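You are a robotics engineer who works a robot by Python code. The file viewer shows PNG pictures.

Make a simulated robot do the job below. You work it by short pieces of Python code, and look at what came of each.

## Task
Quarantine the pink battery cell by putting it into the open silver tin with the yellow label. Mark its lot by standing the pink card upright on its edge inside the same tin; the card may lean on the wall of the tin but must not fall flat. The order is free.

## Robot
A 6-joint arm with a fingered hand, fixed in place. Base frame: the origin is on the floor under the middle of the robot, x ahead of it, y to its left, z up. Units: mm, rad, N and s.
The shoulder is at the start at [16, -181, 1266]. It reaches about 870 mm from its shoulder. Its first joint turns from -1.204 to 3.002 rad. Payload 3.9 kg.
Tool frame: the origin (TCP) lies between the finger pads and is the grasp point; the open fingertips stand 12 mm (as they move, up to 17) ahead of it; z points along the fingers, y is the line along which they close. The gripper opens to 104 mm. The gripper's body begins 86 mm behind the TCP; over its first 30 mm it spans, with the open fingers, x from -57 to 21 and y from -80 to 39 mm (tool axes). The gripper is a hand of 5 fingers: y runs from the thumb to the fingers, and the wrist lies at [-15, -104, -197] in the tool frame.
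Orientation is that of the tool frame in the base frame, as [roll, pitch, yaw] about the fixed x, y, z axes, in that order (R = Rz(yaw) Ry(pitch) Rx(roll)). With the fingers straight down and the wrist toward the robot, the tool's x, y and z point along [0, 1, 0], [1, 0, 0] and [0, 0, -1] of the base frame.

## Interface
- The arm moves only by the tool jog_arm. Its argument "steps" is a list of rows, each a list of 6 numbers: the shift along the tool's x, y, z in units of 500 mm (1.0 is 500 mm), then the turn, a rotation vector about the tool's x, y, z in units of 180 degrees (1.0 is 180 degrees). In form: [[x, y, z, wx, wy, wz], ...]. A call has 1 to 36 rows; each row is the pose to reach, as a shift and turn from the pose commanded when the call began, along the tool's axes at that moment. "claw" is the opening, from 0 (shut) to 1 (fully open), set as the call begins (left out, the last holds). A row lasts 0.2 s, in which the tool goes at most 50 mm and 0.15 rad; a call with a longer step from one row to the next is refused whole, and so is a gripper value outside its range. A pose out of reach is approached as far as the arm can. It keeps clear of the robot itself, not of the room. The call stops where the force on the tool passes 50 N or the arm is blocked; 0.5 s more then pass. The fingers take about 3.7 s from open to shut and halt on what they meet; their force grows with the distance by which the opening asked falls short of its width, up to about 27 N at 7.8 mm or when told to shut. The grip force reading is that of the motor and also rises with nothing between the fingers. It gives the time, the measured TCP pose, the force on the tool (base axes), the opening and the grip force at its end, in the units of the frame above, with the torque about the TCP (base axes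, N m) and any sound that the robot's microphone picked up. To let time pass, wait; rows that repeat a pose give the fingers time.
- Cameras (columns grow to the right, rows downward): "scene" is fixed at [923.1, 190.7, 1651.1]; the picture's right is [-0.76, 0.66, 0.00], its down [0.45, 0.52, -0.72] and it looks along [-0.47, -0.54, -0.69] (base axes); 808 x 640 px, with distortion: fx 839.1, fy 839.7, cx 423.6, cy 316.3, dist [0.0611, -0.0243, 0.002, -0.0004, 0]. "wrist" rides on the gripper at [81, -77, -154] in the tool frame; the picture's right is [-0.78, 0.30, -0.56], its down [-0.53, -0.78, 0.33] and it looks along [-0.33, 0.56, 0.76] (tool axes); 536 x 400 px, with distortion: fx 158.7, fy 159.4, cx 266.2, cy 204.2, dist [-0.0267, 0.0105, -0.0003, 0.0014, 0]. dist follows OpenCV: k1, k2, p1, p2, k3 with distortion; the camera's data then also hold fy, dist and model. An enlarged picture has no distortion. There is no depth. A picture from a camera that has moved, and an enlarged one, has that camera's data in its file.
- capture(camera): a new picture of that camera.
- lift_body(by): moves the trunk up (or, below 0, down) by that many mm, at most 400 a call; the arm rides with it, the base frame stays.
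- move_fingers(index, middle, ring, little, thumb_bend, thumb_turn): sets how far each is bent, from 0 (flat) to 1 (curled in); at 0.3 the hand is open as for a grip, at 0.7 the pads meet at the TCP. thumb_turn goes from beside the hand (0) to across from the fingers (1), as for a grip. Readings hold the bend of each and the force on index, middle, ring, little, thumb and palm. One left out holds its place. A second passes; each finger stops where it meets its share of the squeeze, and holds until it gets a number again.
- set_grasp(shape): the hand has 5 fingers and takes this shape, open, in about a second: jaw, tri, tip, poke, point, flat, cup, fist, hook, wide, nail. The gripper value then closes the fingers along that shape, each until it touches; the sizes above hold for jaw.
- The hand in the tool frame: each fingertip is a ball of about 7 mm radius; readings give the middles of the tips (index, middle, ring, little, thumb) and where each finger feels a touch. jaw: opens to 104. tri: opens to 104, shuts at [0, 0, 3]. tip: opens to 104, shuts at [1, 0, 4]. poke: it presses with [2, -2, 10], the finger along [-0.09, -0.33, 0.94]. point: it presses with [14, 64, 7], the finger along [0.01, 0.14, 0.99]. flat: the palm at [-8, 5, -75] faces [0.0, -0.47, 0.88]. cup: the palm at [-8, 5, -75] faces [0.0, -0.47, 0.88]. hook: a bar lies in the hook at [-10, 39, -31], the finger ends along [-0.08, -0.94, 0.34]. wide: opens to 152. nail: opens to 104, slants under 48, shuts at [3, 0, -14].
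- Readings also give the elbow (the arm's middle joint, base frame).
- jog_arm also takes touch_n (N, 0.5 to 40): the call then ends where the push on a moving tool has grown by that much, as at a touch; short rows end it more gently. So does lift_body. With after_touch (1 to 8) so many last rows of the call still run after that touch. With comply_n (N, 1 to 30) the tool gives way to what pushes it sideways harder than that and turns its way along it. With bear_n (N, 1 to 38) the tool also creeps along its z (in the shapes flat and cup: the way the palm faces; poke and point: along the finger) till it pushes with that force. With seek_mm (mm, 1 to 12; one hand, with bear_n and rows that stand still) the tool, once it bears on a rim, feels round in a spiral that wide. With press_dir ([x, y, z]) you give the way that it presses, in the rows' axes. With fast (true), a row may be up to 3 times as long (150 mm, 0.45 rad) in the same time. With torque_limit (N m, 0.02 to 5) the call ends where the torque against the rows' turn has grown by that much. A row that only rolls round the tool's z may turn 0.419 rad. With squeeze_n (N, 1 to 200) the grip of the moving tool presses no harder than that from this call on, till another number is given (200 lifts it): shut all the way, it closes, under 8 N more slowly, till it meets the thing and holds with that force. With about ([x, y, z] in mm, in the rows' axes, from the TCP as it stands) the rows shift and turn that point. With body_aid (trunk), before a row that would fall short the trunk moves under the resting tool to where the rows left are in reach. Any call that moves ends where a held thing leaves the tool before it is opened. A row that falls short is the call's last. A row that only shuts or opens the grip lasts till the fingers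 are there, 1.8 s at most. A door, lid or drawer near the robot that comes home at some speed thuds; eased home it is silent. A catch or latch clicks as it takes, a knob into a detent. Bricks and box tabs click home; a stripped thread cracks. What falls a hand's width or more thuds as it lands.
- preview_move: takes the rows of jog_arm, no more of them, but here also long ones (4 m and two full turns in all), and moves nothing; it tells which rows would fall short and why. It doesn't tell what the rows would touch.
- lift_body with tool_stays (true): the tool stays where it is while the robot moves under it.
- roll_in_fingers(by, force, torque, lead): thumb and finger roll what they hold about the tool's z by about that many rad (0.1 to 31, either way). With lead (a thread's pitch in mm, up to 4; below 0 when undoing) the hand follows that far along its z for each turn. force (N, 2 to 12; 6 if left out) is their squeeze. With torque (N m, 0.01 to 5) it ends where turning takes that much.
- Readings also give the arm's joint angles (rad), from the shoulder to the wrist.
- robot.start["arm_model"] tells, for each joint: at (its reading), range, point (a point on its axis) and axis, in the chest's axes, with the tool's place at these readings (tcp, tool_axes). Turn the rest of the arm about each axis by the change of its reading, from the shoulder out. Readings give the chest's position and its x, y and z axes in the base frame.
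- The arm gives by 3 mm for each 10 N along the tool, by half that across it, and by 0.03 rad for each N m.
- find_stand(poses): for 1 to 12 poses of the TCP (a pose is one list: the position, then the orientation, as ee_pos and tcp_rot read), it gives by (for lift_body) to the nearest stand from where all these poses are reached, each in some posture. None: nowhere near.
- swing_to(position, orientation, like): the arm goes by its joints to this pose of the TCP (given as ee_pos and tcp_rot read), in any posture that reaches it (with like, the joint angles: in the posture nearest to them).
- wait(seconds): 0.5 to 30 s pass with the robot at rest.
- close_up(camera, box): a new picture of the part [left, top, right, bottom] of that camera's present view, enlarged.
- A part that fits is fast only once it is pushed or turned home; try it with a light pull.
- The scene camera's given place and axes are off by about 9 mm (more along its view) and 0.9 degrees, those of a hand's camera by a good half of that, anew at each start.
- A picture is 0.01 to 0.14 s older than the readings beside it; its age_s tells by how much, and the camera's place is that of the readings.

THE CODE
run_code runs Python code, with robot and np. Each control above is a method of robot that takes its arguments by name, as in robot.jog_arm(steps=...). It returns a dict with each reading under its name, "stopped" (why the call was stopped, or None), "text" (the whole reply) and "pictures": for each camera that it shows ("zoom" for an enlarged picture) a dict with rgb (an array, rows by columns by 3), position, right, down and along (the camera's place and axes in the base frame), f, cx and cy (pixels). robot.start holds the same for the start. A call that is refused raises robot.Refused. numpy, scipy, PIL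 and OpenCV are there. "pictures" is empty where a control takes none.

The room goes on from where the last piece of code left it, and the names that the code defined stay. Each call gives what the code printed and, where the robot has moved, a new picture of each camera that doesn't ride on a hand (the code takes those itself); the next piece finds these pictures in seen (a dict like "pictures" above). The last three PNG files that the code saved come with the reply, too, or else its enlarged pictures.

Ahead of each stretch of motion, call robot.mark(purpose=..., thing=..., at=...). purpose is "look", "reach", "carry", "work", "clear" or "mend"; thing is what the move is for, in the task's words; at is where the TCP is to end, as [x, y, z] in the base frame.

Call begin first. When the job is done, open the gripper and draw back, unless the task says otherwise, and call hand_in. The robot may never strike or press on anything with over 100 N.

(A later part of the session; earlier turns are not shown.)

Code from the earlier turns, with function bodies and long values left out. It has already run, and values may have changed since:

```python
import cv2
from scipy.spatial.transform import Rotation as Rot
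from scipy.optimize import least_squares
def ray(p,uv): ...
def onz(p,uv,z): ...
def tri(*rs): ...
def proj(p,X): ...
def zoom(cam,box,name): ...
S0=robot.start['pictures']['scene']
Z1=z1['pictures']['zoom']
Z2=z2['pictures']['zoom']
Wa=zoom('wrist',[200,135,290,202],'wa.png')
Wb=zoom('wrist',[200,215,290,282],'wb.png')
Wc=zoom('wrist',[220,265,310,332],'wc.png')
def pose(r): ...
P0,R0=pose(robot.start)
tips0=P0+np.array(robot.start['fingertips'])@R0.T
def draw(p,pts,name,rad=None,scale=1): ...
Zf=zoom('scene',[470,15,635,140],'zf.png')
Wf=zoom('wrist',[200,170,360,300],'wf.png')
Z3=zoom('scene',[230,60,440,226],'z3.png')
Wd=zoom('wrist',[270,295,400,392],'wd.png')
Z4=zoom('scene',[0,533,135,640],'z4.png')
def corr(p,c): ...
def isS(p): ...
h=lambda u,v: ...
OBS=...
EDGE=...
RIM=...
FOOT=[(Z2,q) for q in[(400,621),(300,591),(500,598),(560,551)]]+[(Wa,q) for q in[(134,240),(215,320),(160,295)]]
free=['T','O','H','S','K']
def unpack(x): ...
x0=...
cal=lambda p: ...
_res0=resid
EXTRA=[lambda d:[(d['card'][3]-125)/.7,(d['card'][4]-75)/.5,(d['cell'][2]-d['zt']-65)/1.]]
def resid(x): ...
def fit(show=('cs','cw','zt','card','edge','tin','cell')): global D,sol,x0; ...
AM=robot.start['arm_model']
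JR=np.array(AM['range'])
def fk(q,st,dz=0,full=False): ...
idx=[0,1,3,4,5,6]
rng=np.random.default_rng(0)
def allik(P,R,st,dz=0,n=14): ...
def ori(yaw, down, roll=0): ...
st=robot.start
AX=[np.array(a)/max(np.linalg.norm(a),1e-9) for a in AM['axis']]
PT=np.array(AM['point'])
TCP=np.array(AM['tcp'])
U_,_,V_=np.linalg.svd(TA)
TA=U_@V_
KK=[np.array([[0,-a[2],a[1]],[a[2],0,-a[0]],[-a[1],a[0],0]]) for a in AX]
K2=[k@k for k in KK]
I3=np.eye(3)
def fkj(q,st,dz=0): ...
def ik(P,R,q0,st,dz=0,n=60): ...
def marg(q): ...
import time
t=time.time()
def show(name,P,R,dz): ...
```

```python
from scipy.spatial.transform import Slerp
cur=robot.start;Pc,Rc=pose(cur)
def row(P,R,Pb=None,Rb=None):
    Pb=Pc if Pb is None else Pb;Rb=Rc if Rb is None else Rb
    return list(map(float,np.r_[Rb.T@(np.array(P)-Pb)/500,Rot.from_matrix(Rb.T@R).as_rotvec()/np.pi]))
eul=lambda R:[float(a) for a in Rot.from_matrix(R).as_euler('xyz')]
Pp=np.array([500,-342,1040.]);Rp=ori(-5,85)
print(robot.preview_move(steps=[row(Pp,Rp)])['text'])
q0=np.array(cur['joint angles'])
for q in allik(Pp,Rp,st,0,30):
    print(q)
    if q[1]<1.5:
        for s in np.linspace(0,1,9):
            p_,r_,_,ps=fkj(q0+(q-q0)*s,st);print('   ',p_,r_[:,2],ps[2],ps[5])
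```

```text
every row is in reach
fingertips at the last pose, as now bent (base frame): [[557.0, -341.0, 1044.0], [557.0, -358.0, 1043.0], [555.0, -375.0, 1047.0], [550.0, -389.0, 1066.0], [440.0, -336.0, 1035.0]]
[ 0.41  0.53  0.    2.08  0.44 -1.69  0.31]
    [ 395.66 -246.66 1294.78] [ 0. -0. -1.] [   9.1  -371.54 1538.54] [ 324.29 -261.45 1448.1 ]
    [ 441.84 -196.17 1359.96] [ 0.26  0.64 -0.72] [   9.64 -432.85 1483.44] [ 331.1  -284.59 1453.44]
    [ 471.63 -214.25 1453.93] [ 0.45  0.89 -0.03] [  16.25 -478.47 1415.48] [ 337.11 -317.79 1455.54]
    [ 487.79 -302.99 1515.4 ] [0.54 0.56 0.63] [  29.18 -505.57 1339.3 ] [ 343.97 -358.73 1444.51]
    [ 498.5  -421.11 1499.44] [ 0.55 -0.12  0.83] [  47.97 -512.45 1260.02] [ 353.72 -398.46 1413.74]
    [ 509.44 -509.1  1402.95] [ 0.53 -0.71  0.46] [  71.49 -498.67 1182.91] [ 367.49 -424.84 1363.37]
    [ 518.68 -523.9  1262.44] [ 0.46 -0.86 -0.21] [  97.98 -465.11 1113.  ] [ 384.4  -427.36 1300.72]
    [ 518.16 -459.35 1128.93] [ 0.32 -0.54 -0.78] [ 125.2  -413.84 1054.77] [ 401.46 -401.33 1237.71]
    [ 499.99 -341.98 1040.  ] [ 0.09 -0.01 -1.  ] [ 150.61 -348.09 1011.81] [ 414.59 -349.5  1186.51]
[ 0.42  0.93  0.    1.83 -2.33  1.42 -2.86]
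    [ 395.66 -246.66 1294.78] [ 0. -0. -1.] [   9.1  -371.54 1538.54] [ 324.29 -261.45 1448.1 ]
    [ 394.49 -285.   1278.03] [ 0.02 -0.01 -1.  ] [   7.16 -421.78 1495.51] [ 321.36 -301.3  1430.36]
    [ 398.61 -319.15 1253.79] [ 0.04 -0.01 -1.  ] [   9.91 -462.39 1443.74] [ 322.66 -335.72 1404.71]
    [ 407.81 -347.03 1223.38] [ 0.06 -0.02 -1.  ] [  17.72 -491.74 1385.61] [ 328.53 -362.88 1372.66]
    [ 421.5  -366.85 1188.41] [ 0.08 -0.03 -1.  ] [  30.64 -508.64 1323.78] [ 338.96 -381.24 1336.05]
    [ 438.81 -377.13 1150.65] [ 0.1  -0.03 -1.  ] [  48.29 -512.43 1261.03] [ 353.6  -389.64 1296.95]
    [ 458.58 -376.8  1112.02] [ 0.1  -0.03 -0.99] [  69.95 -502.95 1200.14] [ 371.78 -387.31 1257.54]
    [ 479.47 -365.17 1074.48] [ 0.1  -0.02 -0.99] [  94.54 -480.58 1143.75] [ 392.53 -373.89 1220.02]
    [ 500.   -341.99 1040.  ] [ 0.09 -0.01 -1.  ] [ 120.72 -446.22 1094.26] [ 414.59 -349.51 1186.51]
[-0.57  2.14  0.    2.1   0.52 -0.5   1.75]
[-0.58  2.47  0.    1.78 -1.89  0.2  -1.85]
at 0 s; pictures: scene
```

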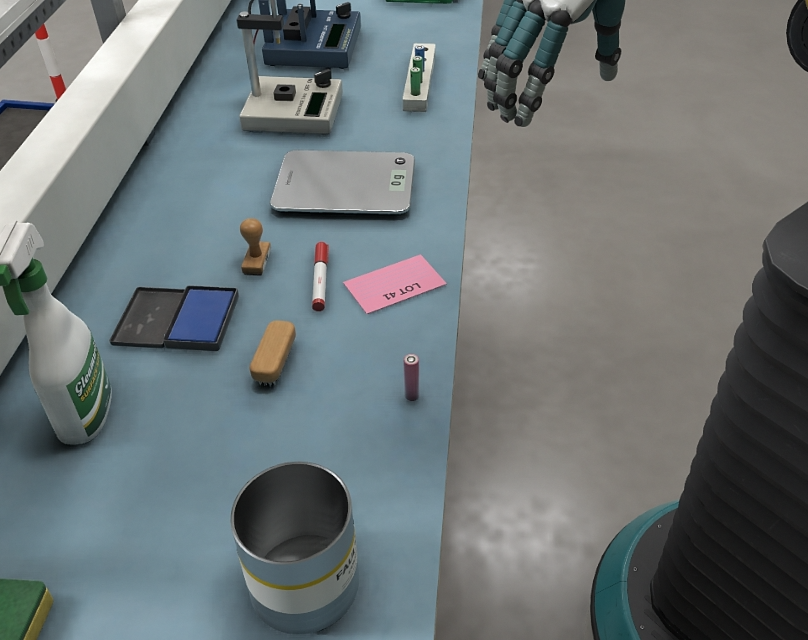

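```python
qs=[0.93,0.2,0,0.9,-2.7,1.0,2.9],[0.93,0.06,0,0.96,2.75,1.07,-2.61],[.9,.2,0,.9,-2.8,1.,-2.9]
for dz in (0,-60):
 for z in(950,1000,1140):
  for dn in(90,85,80):
    for yaw in(-45,-35,-25,-15,-5,5):
        out=[]
        for q_ in qs[1:]:
            q,e=ik(np.array([742,-215,z]),ori(yaw,dn),q_,st,dz,120)
            if e<1: out.append(q[idx])
        if out: print(dz,z,dn,yaw,*out)
for yaw in(-60,-45,-35,-25,-15): show(f'cell {yaw}',[503,-342,945],ori(yaw,88),0)
for yaw in(-45,-30,-12):
  for dn in(75,55,35): show(f'slide {yaw} {dn}',np.array([385,-517,893])-ori(yaw,dn)@[0,59,3],ori(yaw,dn),0)
```

```text
0 950 85 -45 [ 1.31  0.02  0.27  2.58  1.06 -2.22]
0 950 85 -35 [ 1.13  0.05  0.62  2.75  1.11 -2.51]
0 950 80 -45 [ 1.13 -0.    0.61  2.54  1.15 -2.26]
0 950 80 -35 [ 1.03  0.04  0.78  2.7   1.11 -2.5 ]
0 1000 90 -35 [ 1.26  0.07  0.52  2.82  1.22 -2.57]
0 1000 85 -45 [ 1.24  0.02  0.58  2.64  1.26 -2.35]
0 1000 85 -35 [ 1.15  0.06  0.74  2.78  1.24 -2.57]
0 1000 80 -45 [ 1.14 -0.    0.75  2.57  1.27 -2.35]
0 1000 80 -35 [ 1.06  0.04  0.88  2.72  1.23 -2.56]
0 1140 90 -35 [ 1.49  0.07  0.51  2.83  1.42 -2.64]
0 1140 85 -45 [ 1.44  0.02  0.61  2.66  1.47 -2.47]
0 1140 85 -35 [ 1.36  0.06  0.76  2.79  1.46 -2.66]
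0 1140 80 -45 [ 1.34 -0.    0.8   2.6   1.48 -2.49]
0 1140 80 -35 [ 1.27  0.04  0.92  2.74  1.45 -2.67]
-60 950 90 -35 [ 1.27  0.07  0.55  2.83  1.24 -2.57]
-60 950 85 -45 [ 1.24  0.02  0.61  2.64  1.29 -2.36]
-60 950 85 -35 [ 1.16  0.06  0.76  2.78  1.26 -2.58]
-60 950 80 -45 [ 1.15 -0.    0.77  2.57  1.29 -2.37]
-60 950 80 -35 [ 1.07  0.04  0.9   2.73  1.25 -2.57]
-60 1000 90 -45 [ 1.47  0.04  0.32  2.71  1.29 -2.37]
-60 1000 90 -35 [ 1.32  0.07  0.6   2.83  1.34 -2.61]
-60 1000 85 -45 [ 1.29  0.02  0.66  2.66  1.38 -2.42]
-60 1000 85 -35 [ 1.22  0.06  0.8   2.79  1.36 -2.62]
-60 1000 80 -45 [ 1.2  -0.    0.82  2.59  1.38 -2.43]
-60 1000 80 -35 [ 1.13  0.04  0.94  2.74  1.34 -2.62]
-60 1140 85 -45 [ 1.66  0.02  0.35  2.65  1.43 -2.45]
-60 1140 85 -35 [ 1.51  0.06  0.64  2.78  1.49 -2.67]
-60 1140 80 -45 [ 1.49 -0.    0.69  2.6   1.52 -2.51]
-60 1140 80 -35 [ 1.41  0.04  0.84  2.74  1.5  -2.69]
cell -60 0 [ 0.44  0.06  1.7  -0.52 -1.71  0.85]
cell -45 0 [ 0.39  0.13  1.8  -0.34 -1.65  0.65]
cell -35 0 [ 0.35  0.19  1.86 -0.19 -1.62  0.54] [-0.92  2.51  2.01  0.51 -0.69  2.56]
cell -25 0 [ 0.32  0.26  1.9  -0.02 -1.58  0.43] [ 0.33  0.71  1.82 -2.74  1.48 -2.6 ] [-0.91  2.42  1.98  0.35 -0.62  2.46]
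cell -15 0 [ 0.3   0.35  1.93  0.16 -1.54  0.33] [ 0.3   0.77  1.78 -2.59  1.37 -2.75] [-0.9   2.34  1.94  0.2  -0.51  2.36]
slide -45 75 0 [-0.62  1.01  2.1  -0.18 -1.13  1.63] [-0.96  1.52  2.1  -0.16 -1.13  2.24]
slide -45 55 0 [-0.54  0.64  1.86 -0.85 -0.91  1.74] [-0.56  1.08  2.12  2.69  1.22 -1.4 ]
slide -45 35 0 [-0.45  0.54  1.52 -1.54 -0.91  2.28] [-0.48  0.64  1.93  1.97  1.03 -1.31]
slide -30 75 0
slide -30 55 0 [-0.79  1.01  1.79 -1.01 -0.76  2.24] [-0.83  1.41  2.09  2.56  1.08 -1.  ]
slide -30 35 0 [-0.57  0.75  1.47 -1.71 -0.81  2.66] [-0.62  0.81  1.9   1.84  0.87 -1.01]
slide -12 75 0
slide -12 55 0
slide -12 35 0 [-0.7   0.9   1.74  1.38  0.73 -0.47]
at 0 s; pictures: none, as the robot has not moved
```

```python
def rep(r):
    global cur
    cur=r
    print({k:r[k] for k in('stopped','clock','ee_pos','tcp_rot','wrist_force','torque','opening','finger_force','finger forces','fingertips','joint angles','chest position') if k in r})
robot.mark(purpose='reach',thing='pink battery cell',at=[503,-342,945])
r=robot.set_grasp(shape='tri');print(r['text'])
Zt=zoom('scene',[455,0,655,158],'zt.png');Wt=zoom('wrist',[200,150,400,300],'wt.png')
Pp=np.array([500,-342,1010.]);Rp=ori(-15,84)
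q,e=ik(Pp,Rp,[.4,.4,0,2,.2,-1.6,.3],st);print(q,e)
try:
    r=robot.swing_to(position=list(Pp),orientation=eul(Rp),like=list(map(float,q)));rep(r);Pc,Rc=Pp,Rp
except robot.Refused as ex: print('refused',ex)
```

```text
clock: 0.9
ee_pos: [396.4, -249.2, 1292.1]
tcp_rot: [3.14, -0.002, 1.572]
wrist_force: [0.6, 0.4, 0.8]
torque: [0.01, 0.02, 0.01]
opening: 102.2
finger_force: 0.1
shape: tri
bend: [0.31, 0.3, 0.92, 0.92, 0.3, 0.97]
finger forces: [0.0, 0.0, 0.1, 0.0, 0.0, 0.0]
fingertips: [[8.9, 58.6, 3.0], [-9.8, 58.7, 4.0], [-24.6, -8.1, -49.8], [-37.1, -9.4, -55.0], [0.0, -59.4, 2.2]]
joint angles: [0.155, 2.529, 0.0, 1.97, -0.82, 0.754, -2.812]
elbow: [8.5, -371.9, 1537.2]
trunk travel left (down, up): [-369.0, 88.0]
chest position: [-24.6, -4.3, 1265.6]
chest axes: [[0.9998, 0.0, -0.0218], [0.0, 1.0, 0.003], [0.0218, -0.003, 0.9998]]
[ 0.36  0.39  0.    2.06  0.19 -1.66  0.36] 0.0003777308995092959
{'stopped': None, 'clock': 8.1, 'ee_pos': [500.3, -342.2, 1010.1], 'tcp_rot': [3.034, -0.002, 1.312], 'wrist_force': [0.3, 0.1, 0.0], 'torque': [0.02, -0.02, 0.03], 'opening': 102.2, 'finger_force': 0.1, 'finger forces': [0.1, 0.1, 0.0, 0.0, 0.0, 0.0], 'fingertips': [[8.9, 58.6, 3.0], [-9.8, 58.7, 4.0], [-24.9, -6.3, -55.8], [-35.9, -7.7, -61.2], [0.2, -59.7, 1.6]], 'joint angles': [0.36, 0.389, 0.0, 2.066, 0.185, -1.665, 0.36], 'chest position': [-23.3, -4.3, 1265.9]}
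at 8 s; pictures: scene, zt.png, wt.png
```

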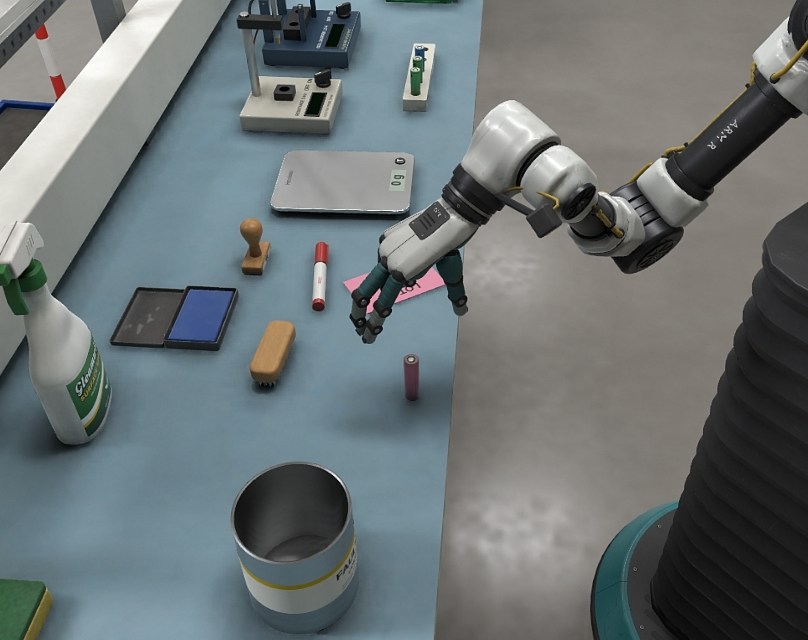

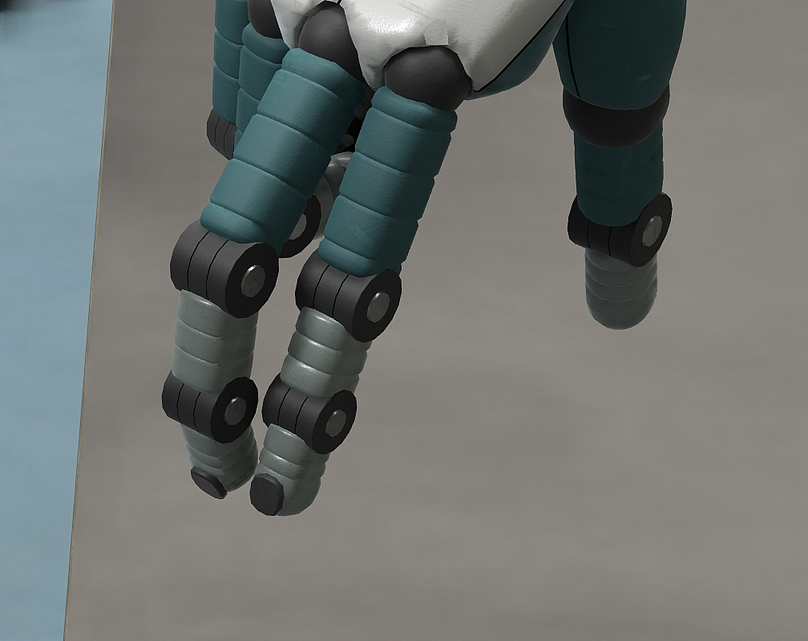

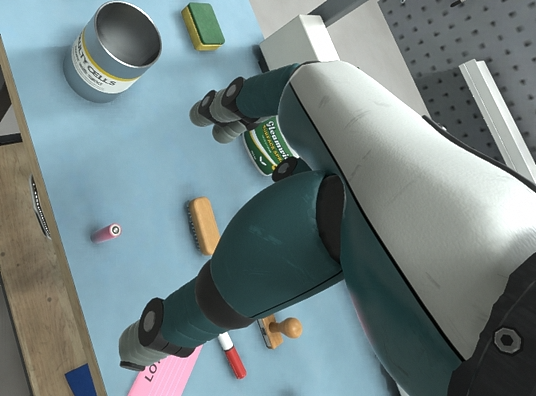

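```python
def tipsw(r):
    P,R=pose(r);return P+np.array(r['fingertips'])@R.T
def zat(cam,X,half,name,pts=(),rad=None,scale=1):
    f=robot.capture(camera=cam)['pictures'][cam];u=proj(cal(f),X);H,W=f['rgb'].shape[:2];hy=half*H/W
    u=np.clip(u,[half,hy],[W-half,H-hy])
    z=robot.close_up(camera=cam,box=[int(u[0]-half),int(u[1]-hy),int(u[0]+half),int(u[1]+hy)])['pictures']['zoom']
    draw(cal(z),pts,name,rad,scale);return z
tips1=tipsw(cur)
Z5=zat('scene',Pc+[0,0,10],85,'a.png',tips1[[0,1,4]],7)
W5=zat('wrist',D['cell']+[0,0,30],90,'b.png',[D['cell'],D['A'],D['B'],D['C'],D['D']],None,2)
tc=np.r_[D['tin'][:2],D['tin'][3]]
ring=lambda z,r,n=24:[np.r_[D['tin'][:2]+r*np.array([np.cos(a),np.sin(a)]),z] for a in np.arange(n)*2*np.pi/n]
W6=zat('wrist',tc-[0,0,55],62,'c.png',ring(tc[2],D['tin'][2]),None,2)
```

```text
at 8 s; pictures: a.png, b.png, c.png
```

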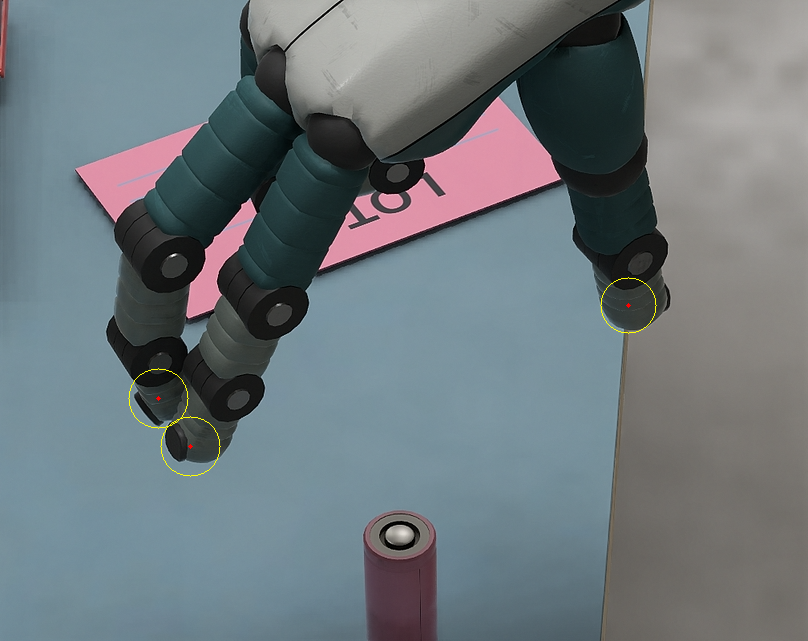

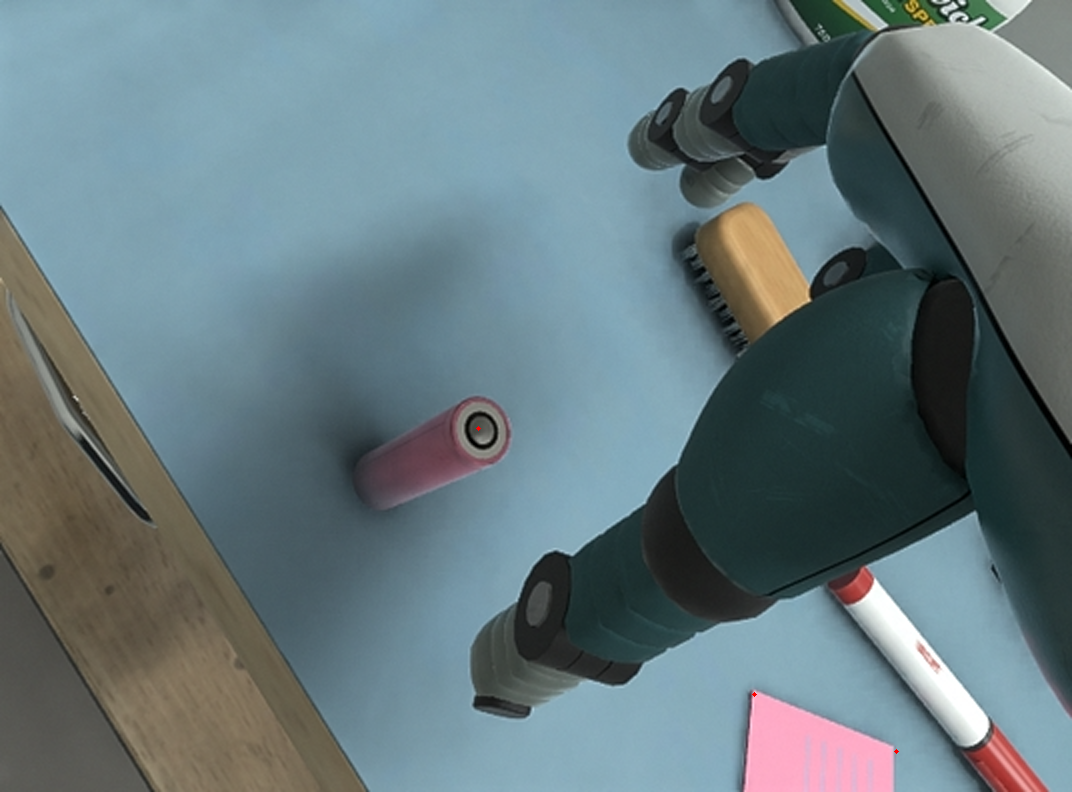

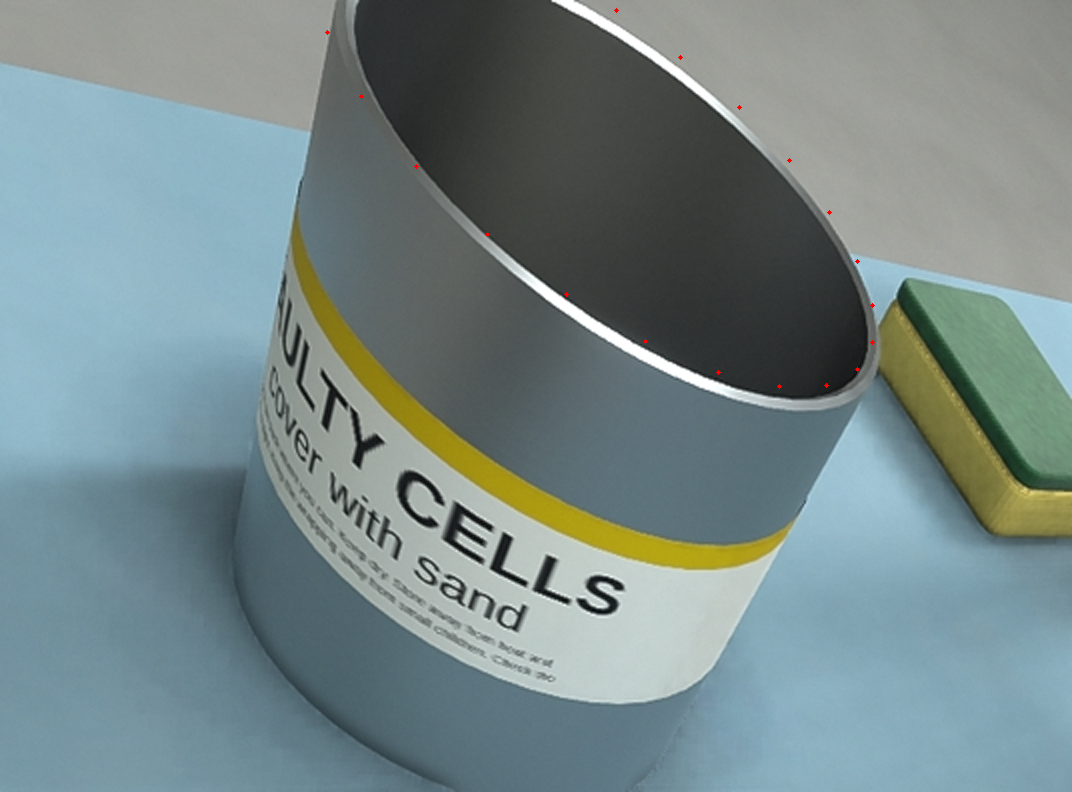

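```python
OBS=[(p_,uv,n,s) if isinstance(n,str) else (p_,uv,n+R0@[0,0,-2],2) for p_,uv,n,s in OBS]
OBS+=[(W5,h(481.5,430.5),'cell',.4),(W5,h(754,691),'D',.5),(W5,h(896,747),'C',.5),(Z5,(400,535),'cell',.4),
 (Z5,(200,433),tips1[0]+Rc@[0,0,-2],2),(Z5,(632,299),tips1[4]+Rc@[0,0,-2],2)]
EDGE+=[(W5,h(0,205)),(W5,h(369,791))]
RIM+=[(W6,h(*q_)) for q_ in[(345,25),(420,177),(560,312),(700,386),(810,411),(877,345),(840,245),(740,121),(600,14)]]
FOOT+=[(W6,h(*q_)) for q_ in[(236,590),(300,695),(420,776)]]
fit()
print('inner',[np.linalg.norm(onz(cal(Z2),q,D['tin'][3])[:2]-D['tin'][:2]) for q in[(191,258),(559,220),(400,79),(350,389)]])
print('floor',[[np.linalg.norm(onz(cal(Z2),q,D['zt']+dz)[:2]-D['tin'][:2]) for q in[(430,305),(330,337),(510,322)]] for dz in (0,3,6)])
P1,R1=pose(cur)
for n,a,b in[('thumb IP pin',(640,262),(538,602)),('index PIP pin',(281,315),(722,89)),('index DIP pin',(238,399),(663,111))]:
    X,e=tri(ray(cal(Z5),a),ray(cal(W5),h(*b)));print(n,R1.T@(X-P1),e)
```

```text
cs [ -7.44  -0.34 -14.08   0.02  -0.01   0.  ]
cw [-1.74 -0.87 -7.89 -0.01  0.   -0.01]
zt 884.0944130999354
card [ 385.94 -524.43   -0.2   126.08   75.54]
edge [ -0.79 550.22]
tin [ 744.46 -225.49   54.57 1008.23]
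cell [ 503.08 -345.51  948.74]
sd [1.6  1.1  2.   0.01 0.49 0.53 0.   1.33 1.41 1.58 0.25 1.42 0.94 1.21 1.44]
cost 22.32282460763862
inner [np.float64(51.45712002256441), np.float64(51.75384492389447), np.float64(51.734293445456245), np.float64(51.03603463136756)]
floor [[np.float64(54.13363675891031), np.float64(54.372720688266085), np.float64(53.223703805840316)], [np.float64(52.19532955963287), np.float64(52.52996069256633), np.float64(51.7281356462021)], [np.float64(50.26035070470624), np.float64(50.696923738145315), np.float64(50.26239198030342)]]
thumb IP pin [ 11.06 -52.56 -22.94] [0.1, 0.1]
index PIP pin [ 18.    44.84 -40.25] [0.0, 0.0]
index DIP pin [ 16.73  53.26 -16.29] [0.3, 0.3]
at 8 s; pictures: none, as the robot has not moved
```

```python
from scipy.interpolate import PchipInterpolator
def plan(wps,v=30,w=.1,nmin=3,ease=True):
    Ps=[Pc]+[np.array(a,float) for a,b in wps];Rs=[Rc]+[b for a,b in wps]
    d=[max(np.linalg.norm(Ps[i+1]-Ps[i])/v,Rot.from_matrix(Rs[i].T@Rs[i+1]).magnitude()/w,1e-3) for i in range(len(wps))]
    T=np.r_[0,np.cumsum(d)];n=max(nmin,int(np.ceil(T[-1]))+(2 if ease else 0))
    sp=np.ones(n)
    if ease and n>=4: sp[[0,-1]]=.35;sp[[1,-2]]=.75
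    s=np.clip(np.cumsum(sp)/sp.sum()*T[-1],0,T[-1])
    return list(zip(PchipInterpolator(T,np.array(Ps))(s),Slerp(T,Rot.from_matrix(np.array(Rs)))(s).as_matrix()))
def check(pl,q=None,every=3,dz=0):
    q=np.array(cur['joint angles']) if q is None else q
    for i,(P,R) in enumerate(pl):
        q2,e=ik(P,R,q,cur,dz,120)
        if e>1 or i%every==0 or i==len(pl)-1: print(i,P,q2[idx],'dq %.2f e %.1f'%(abs(q2-q).max(),e))
        q=q2
    return q
def go(pl,**kw):
    global Pc,Rc
    r=robot.jog_arm(steps=[row(P,R) for P,R in pl],**kw);rep(r)
    if r['stopped'] or 'bear_n' in kw or 'comply_n' in kw: Pc,Rc=pose(r);print(r['text'][:400])
    else: Pc,Rc=pl[-1]
    return r
Pg=np.array([503,-344.5,945.5])
pl=plan([(Pg,Rp)],v=10);check(pl)
r=go(pl,claw=.42)
tips=tipsw(cur)
Z6=zat('scene',Pc+[0,0,10],68,'a.png',tips[[0,1,4]],7)
W7=zat('wrist',Pc,50,'b.png',list(tips[[0,1,4]])+[D['cell']],7,2)
```

```text
0 [ 500.15 -342.12 1006.86] [ 0.35  0.39  2.06  0.18 -1.65  0.36] dq 0.02 e 0.1
3 [ 501.29 -343.08  982.23] [ 0.3   0.38  2.03  0.17 -1.57  0.36] dq 0.03 e 0.1
6 [ 502.54 -344.12  955.35] [ 0.26  0.37  1.99  0.15 -1.49  0.36] dq 0.03 e 0.1
8 [ 503.  -344.5  945.5] [ 0.24  0.36  1.97  0.14 -1.46  0.35] dq 0.01 e 0.0
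{'stopped': None, 'clock': 10.2, 'ee_pos': [504.3, -345.4, 946.2], 'tcp_rot': [3.034, -0.002, 1.312], 'wrist_force': [-0.2, -0.2, -0.1], 'torque': [0.04, -0.01, 0.0], 'opening': 43.9, 'finger_force': 0.1, 'finger forces': [0.0, 0.1, 0.0, 0.0, 0.0, 0.0], 'fingertips': [[9.5, 29.6, 4.0], [-8.5, 28.5, 4.3], [-24.9, -6.3, -55.8], [-37.2, -7.9, -61.8], [-0.6, -29.9, 3.4]], 'joint angles': [0.246, 0.358, 0.0, 1.977, 0.138, -1.47, 0.351], 'chest position': [-23.4, -4.3, 1265.9]}
at 10 s; pictures: scene, a.png, b.png
```

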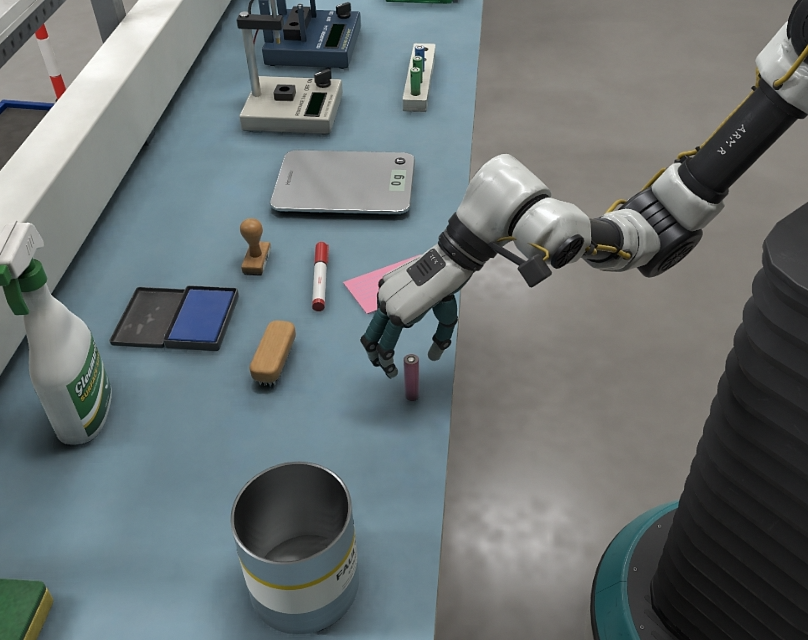

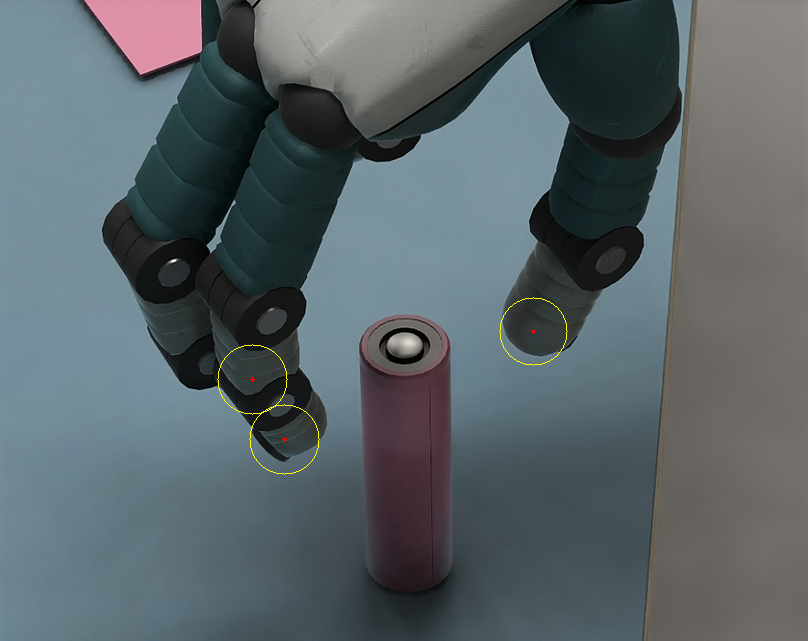

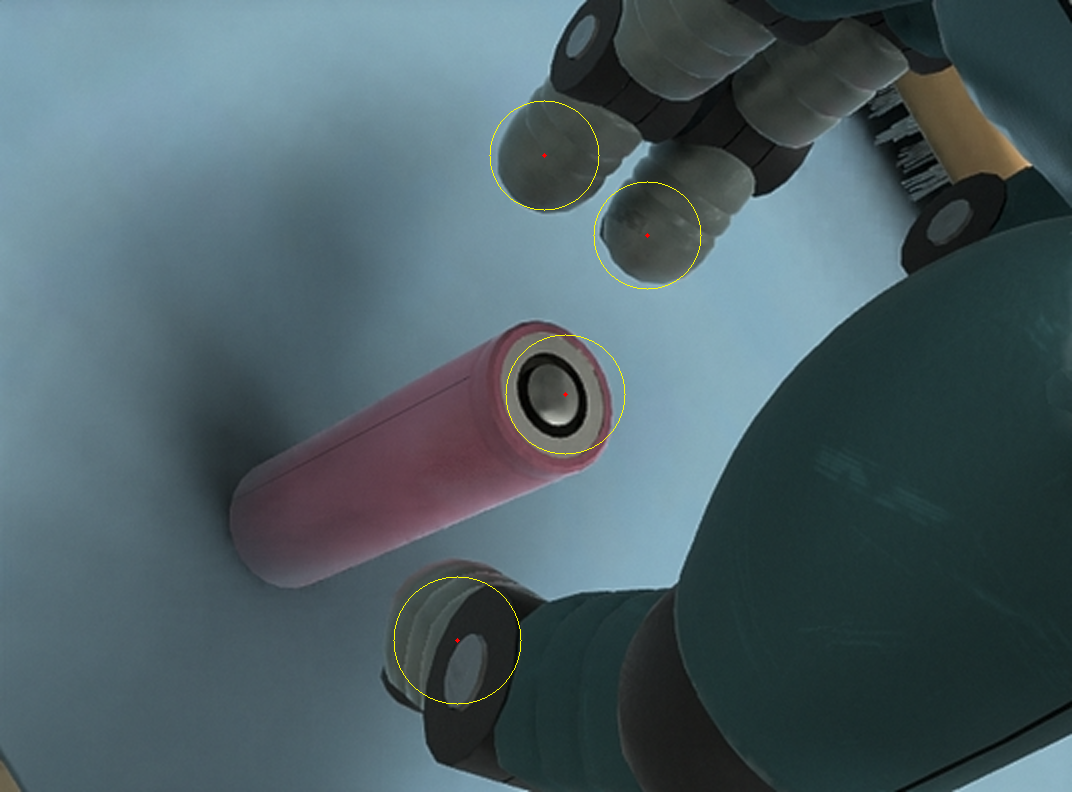

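```python
P1,R1=pose(cur)
for n,a,b in[('cell',(405,345),(552,396)),('index',(294,426),(551,160)),('thumb',(538,321),(452,625)),('thumb pin',(610,260),(465,672))]:
    X,e=tri(ray(cal(Z6),a),ray(cal(W7),h(*b)));print(n,X,R1.T@(X-P1),e)
```

```text
cell [ 502.95 -345.18  947.94] [-0.13 -1.17 -1.88] [0.7, 0.7]
index [ 533.37 -343.16  948.13] [ 9.61 27.57  1.06] [0.1, 0.1]
thumb [ 476.07 -335.75  944.02] [  2.1  -29.82  -1.02] [0.7, 0.7]
thumb pin [ 466.41 -325.17  963.  ] [  9.9  -39.76 -21.17] [0.6, 0.6]
at 10 s; pictures: none, as the robot has not moved
```

```python
Pg=Pc+np.array([-1,.3,-5.])
pl=[(Pc+(Pg-Pc)*.6,Rc)]+[(Pg,Rc)]*7
r=go(pl,claw=0,squeeze_n=7)
print(r['text'])
tips=tipsw(cur)
Z7=zat('scene',Pc+[0,0,30],90,'a.png')
W8=zat('wrist',Pc+[0,0,20],90,'b.png',[],7,2)
```

```text
{'stopped': None, 'clock': 12.3, 'ee_pos': [503.0, -344.4, 940.5], 'tcp_rot': [3.034, -0.002, 1.312], 'wrist_force': [0.2, -0.1, 0.4], 'torque': [0.01, 0.02, 0.0], 'opening': 9.2, 'finger_force': 7.4, 'finger forces': [3.5, 4.2, 0.0, 0.1, 7.2, 0.0], 'fingertips': [[8.9, 9.0, 4.4], [-8.9, 10.4, 4.4], [-24.5, -7.9, -59.1], [-36.1, -7.8, -66.3], [0.9, -16.2, 2.6]], 'joint angles': [0.236, 0.354, 0.0, 1.972, 0.133, -1.454, 0.351], 'chest position': [-23.4, -4.3, 1265.9]}
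clock: 12.3
ee_pos: [503.0, -344.4, 940.5]
tcp_rot: [3.034, -0.002, 1.312]
wrist_force: [0.2, -0.1, 0.4]
mean force: [-0.08, 0.09, 0.07]
torque: [0.01, 0.02, 0.0]
opening: 9.2
finger_force: 7.4
shape: tri
bend: [0.68, 0.67, 0.98, 0.99, 0.64, 1.0]
finger forces: [3.5, 4.2, 0.0, 0.1, 7.2, 0.0]
fingertips: [[8.9, 9.0, 4.4], [-8.9, 10.4, 4.4], [-24.5, -7.9, -59.1], [-36.1, -7.8, -66.3], [0.9, -16.2, 2.6]]
touch: [[5.4, 5.5, 4.1], [-6.2, 5.5, 3.3], -, -, [-0.1, -10.5, 2.7]]
joint angles: [0.236, 0.354, 0.0, 1.972, 0.133, -1.454, 0.351]
elbow: [110.6, -294.4, 971.3]
joints allow a turn about the tool's z of: [1.571, -1.92]
trunk travel left (down, up): [-369.0, 88.0]
chest position: [-23.4, -4.3, 1265.9]
chest axes: [[0.9997, 0.0001, -0.0225], [0.0, 1.0, 0.0028], [0.0225, -0.0028, 0.9997]]
at 12 s; pictures: scene, a.png, b.png
```

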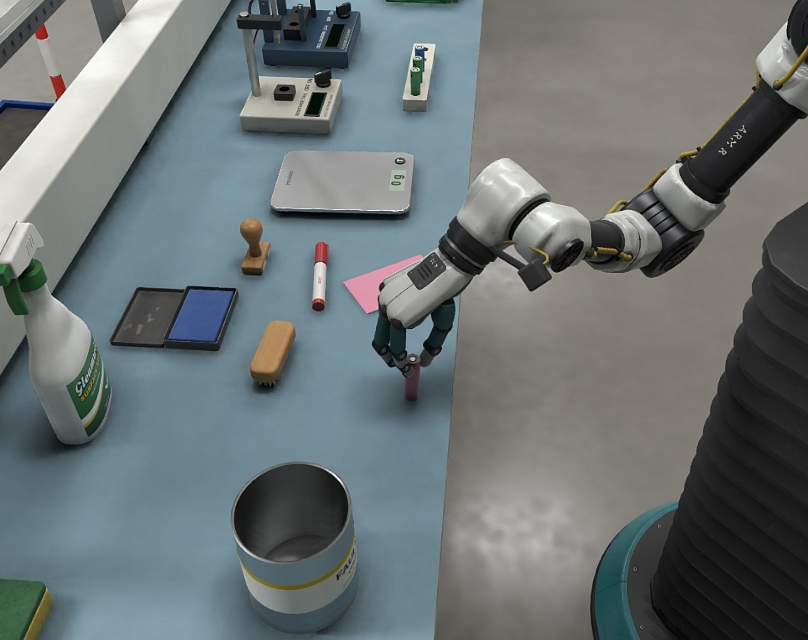

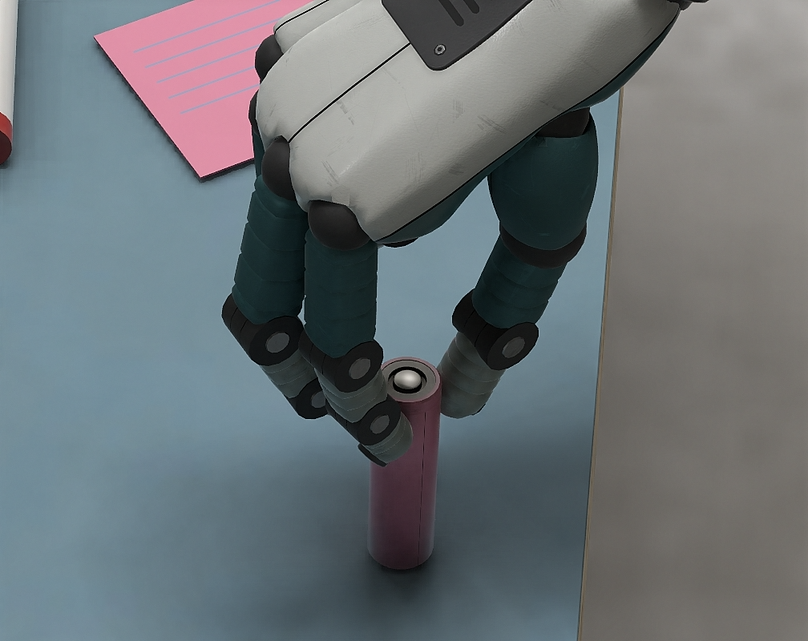

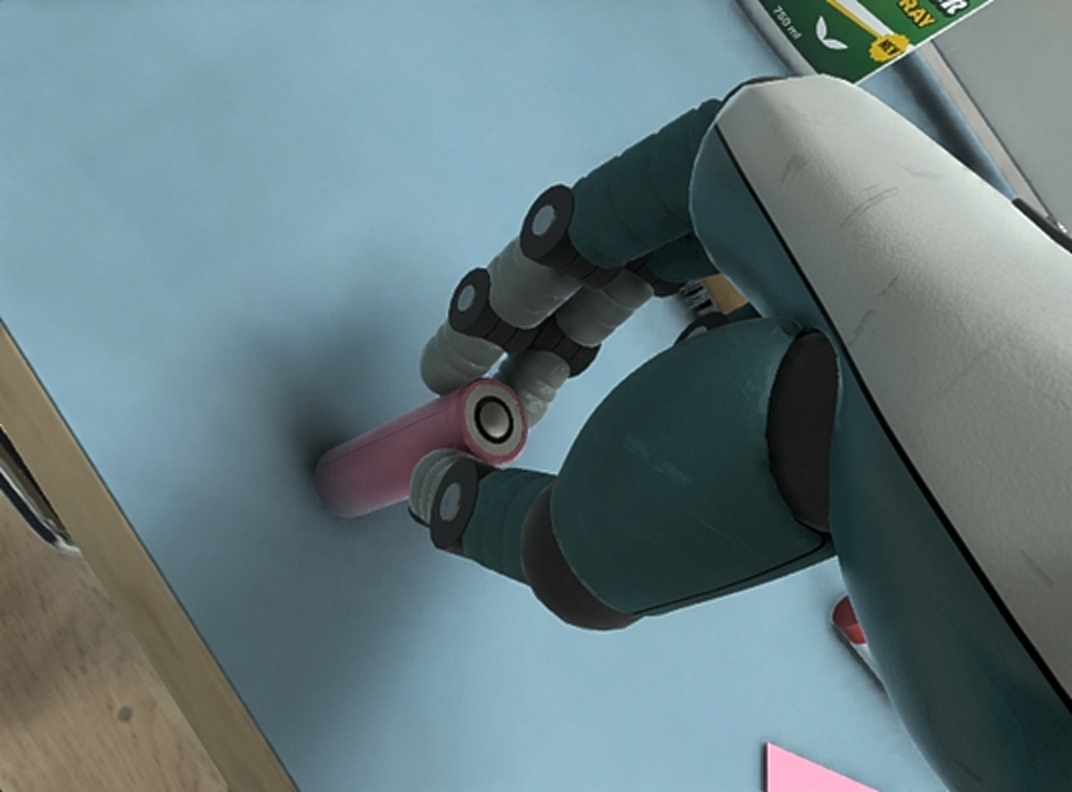

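```python
P1,R1=pose(cur)
def tray(pic,uv,P,R):
    o,d=ray(cal(pic),uv);return R.T@(o-P),R.T@d
for n,a,b in[('idx PIP pin',(359,367),(544,219)),('th IP pin',(512,348),(451,502)),('th MCP',(542,228),(600,540)),('cell',(407,380),(494,420)),('cellfoot',(401,545),(350,482))]:
    print(n,tri(tray(Z7,a,P1,R1),tray(W8,h(*b),P1,R1)))
for n,a,b in[('idx MCP',(340,218),(425,80)),('mid MCP',(290,165),(326,38))]:
    print(n,tri(tray(Z7,a,P1,R1),tray(Zt,b,P0,R0)))
Pgr,Rgr=P1,R1
tc=np.r_[744,-225,1008.]
Rt=ori(-5,83)
Pover=tc+np.array([0,0,72])+Rt@np.array([12,0,0])
robot.mark(purpose='carry',thing='pink battery cell',at=[745,-213,946])
pl=plan([(Pc+[2,1,45],Rp),([560,-312,1060],ori(-12,84)),([660,-258,1092],ori(-8,83)),(Pover,Rt)],v=28);check(pl)
r=go(pl)
Z8=zat('scene',Pc+[0,0,10],150,'a.png')
W9=zat('wrist',Pc+[0,0,-50],110,'b.png',ring(tc[2],D['tin'][2]),None,2)
```

```text
idx PIP pin (array([ 19.06,  24.12, -37.13]), [1.1, 1.1])
th IP pin (array([  9.25, -25.93, -19.26]), [0.9, 0.9])
th MCP (array([  3.03, -33.69, -53.78]), [0.6, 0.6])
cell (array([-0.84, -1.22, -6.93]), [0.9, 0.9])
cellfoot (array([-1.47, -4.81, 56.23]), [0.3, 0.3])
idx MCP (array([  8.34,  27.45, -78.99]), [1.2, 1.2])
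mid MCP (array([-13.91,  31.84, -80.94]), [0.1, 0.1])
0 [ 502.11 -344.14  950.63] [ 0.25  0.36  1.98  0.14 -1.48  0.36] dq 0.02 e 0.1
3 [ 518.25 -335.27 1020.13] [ 0.43  0.34  2.    0.16 -1.67  0.3 ] dq 0.09 e 0.0
6 [ 576.31 -303.07 1068.92] [ 0.69  0.17  1.8   0.04 -1.72  0.16] dq 0.08 e 0.0
9 [ 647.4  -264.74 1091.32] [ 0.9   0.05  1.49 -0.06 -1.6   0.1 ] dq 0.11 e 0.0
12 [ 718.56 -226.95 1087.03] [ 1.08 -0.03  1.07 -0.1  -1.37  0.1 ] dq 0.16 e 0.0
14 [ 745.05 -213.05 1080.  ] [ 1.17 -0.05  0.86 -0.11 -1.25  0.12] dq 0.07 e 0.0
{'stopped': None, 'clock': 15.9, 'ee_pos': [748.0, -213.8, 1080.9], 'tcp_rot': [3.02, -0.001, 1.482], 'wrist_force': [-0.1, -0.2, 0.0], 'torque': [0.0, 0.03, -0.01], 'opening': 8.9, 'finger_force': 6.4, 'finger forces': [3.4, 4.2, 0.0, 0.0, 7.1, 0.0], 'fingertips': [[8.9, 9.0, 4.4], [-8.9, 10.4, 4.4], [-25.2, -4.0, -66.1], [-37.1, -4.4, -71.2], [0.9, -16.2, 2.6]], 'joint angles': [1.169, -0.052, 0.0, 0.869, -0.115, -1.253, 0.119], 'chest position': [-21.0, -2.3, 1266.3]}
at 16 s; pictures: scene, a.png, b.png
```

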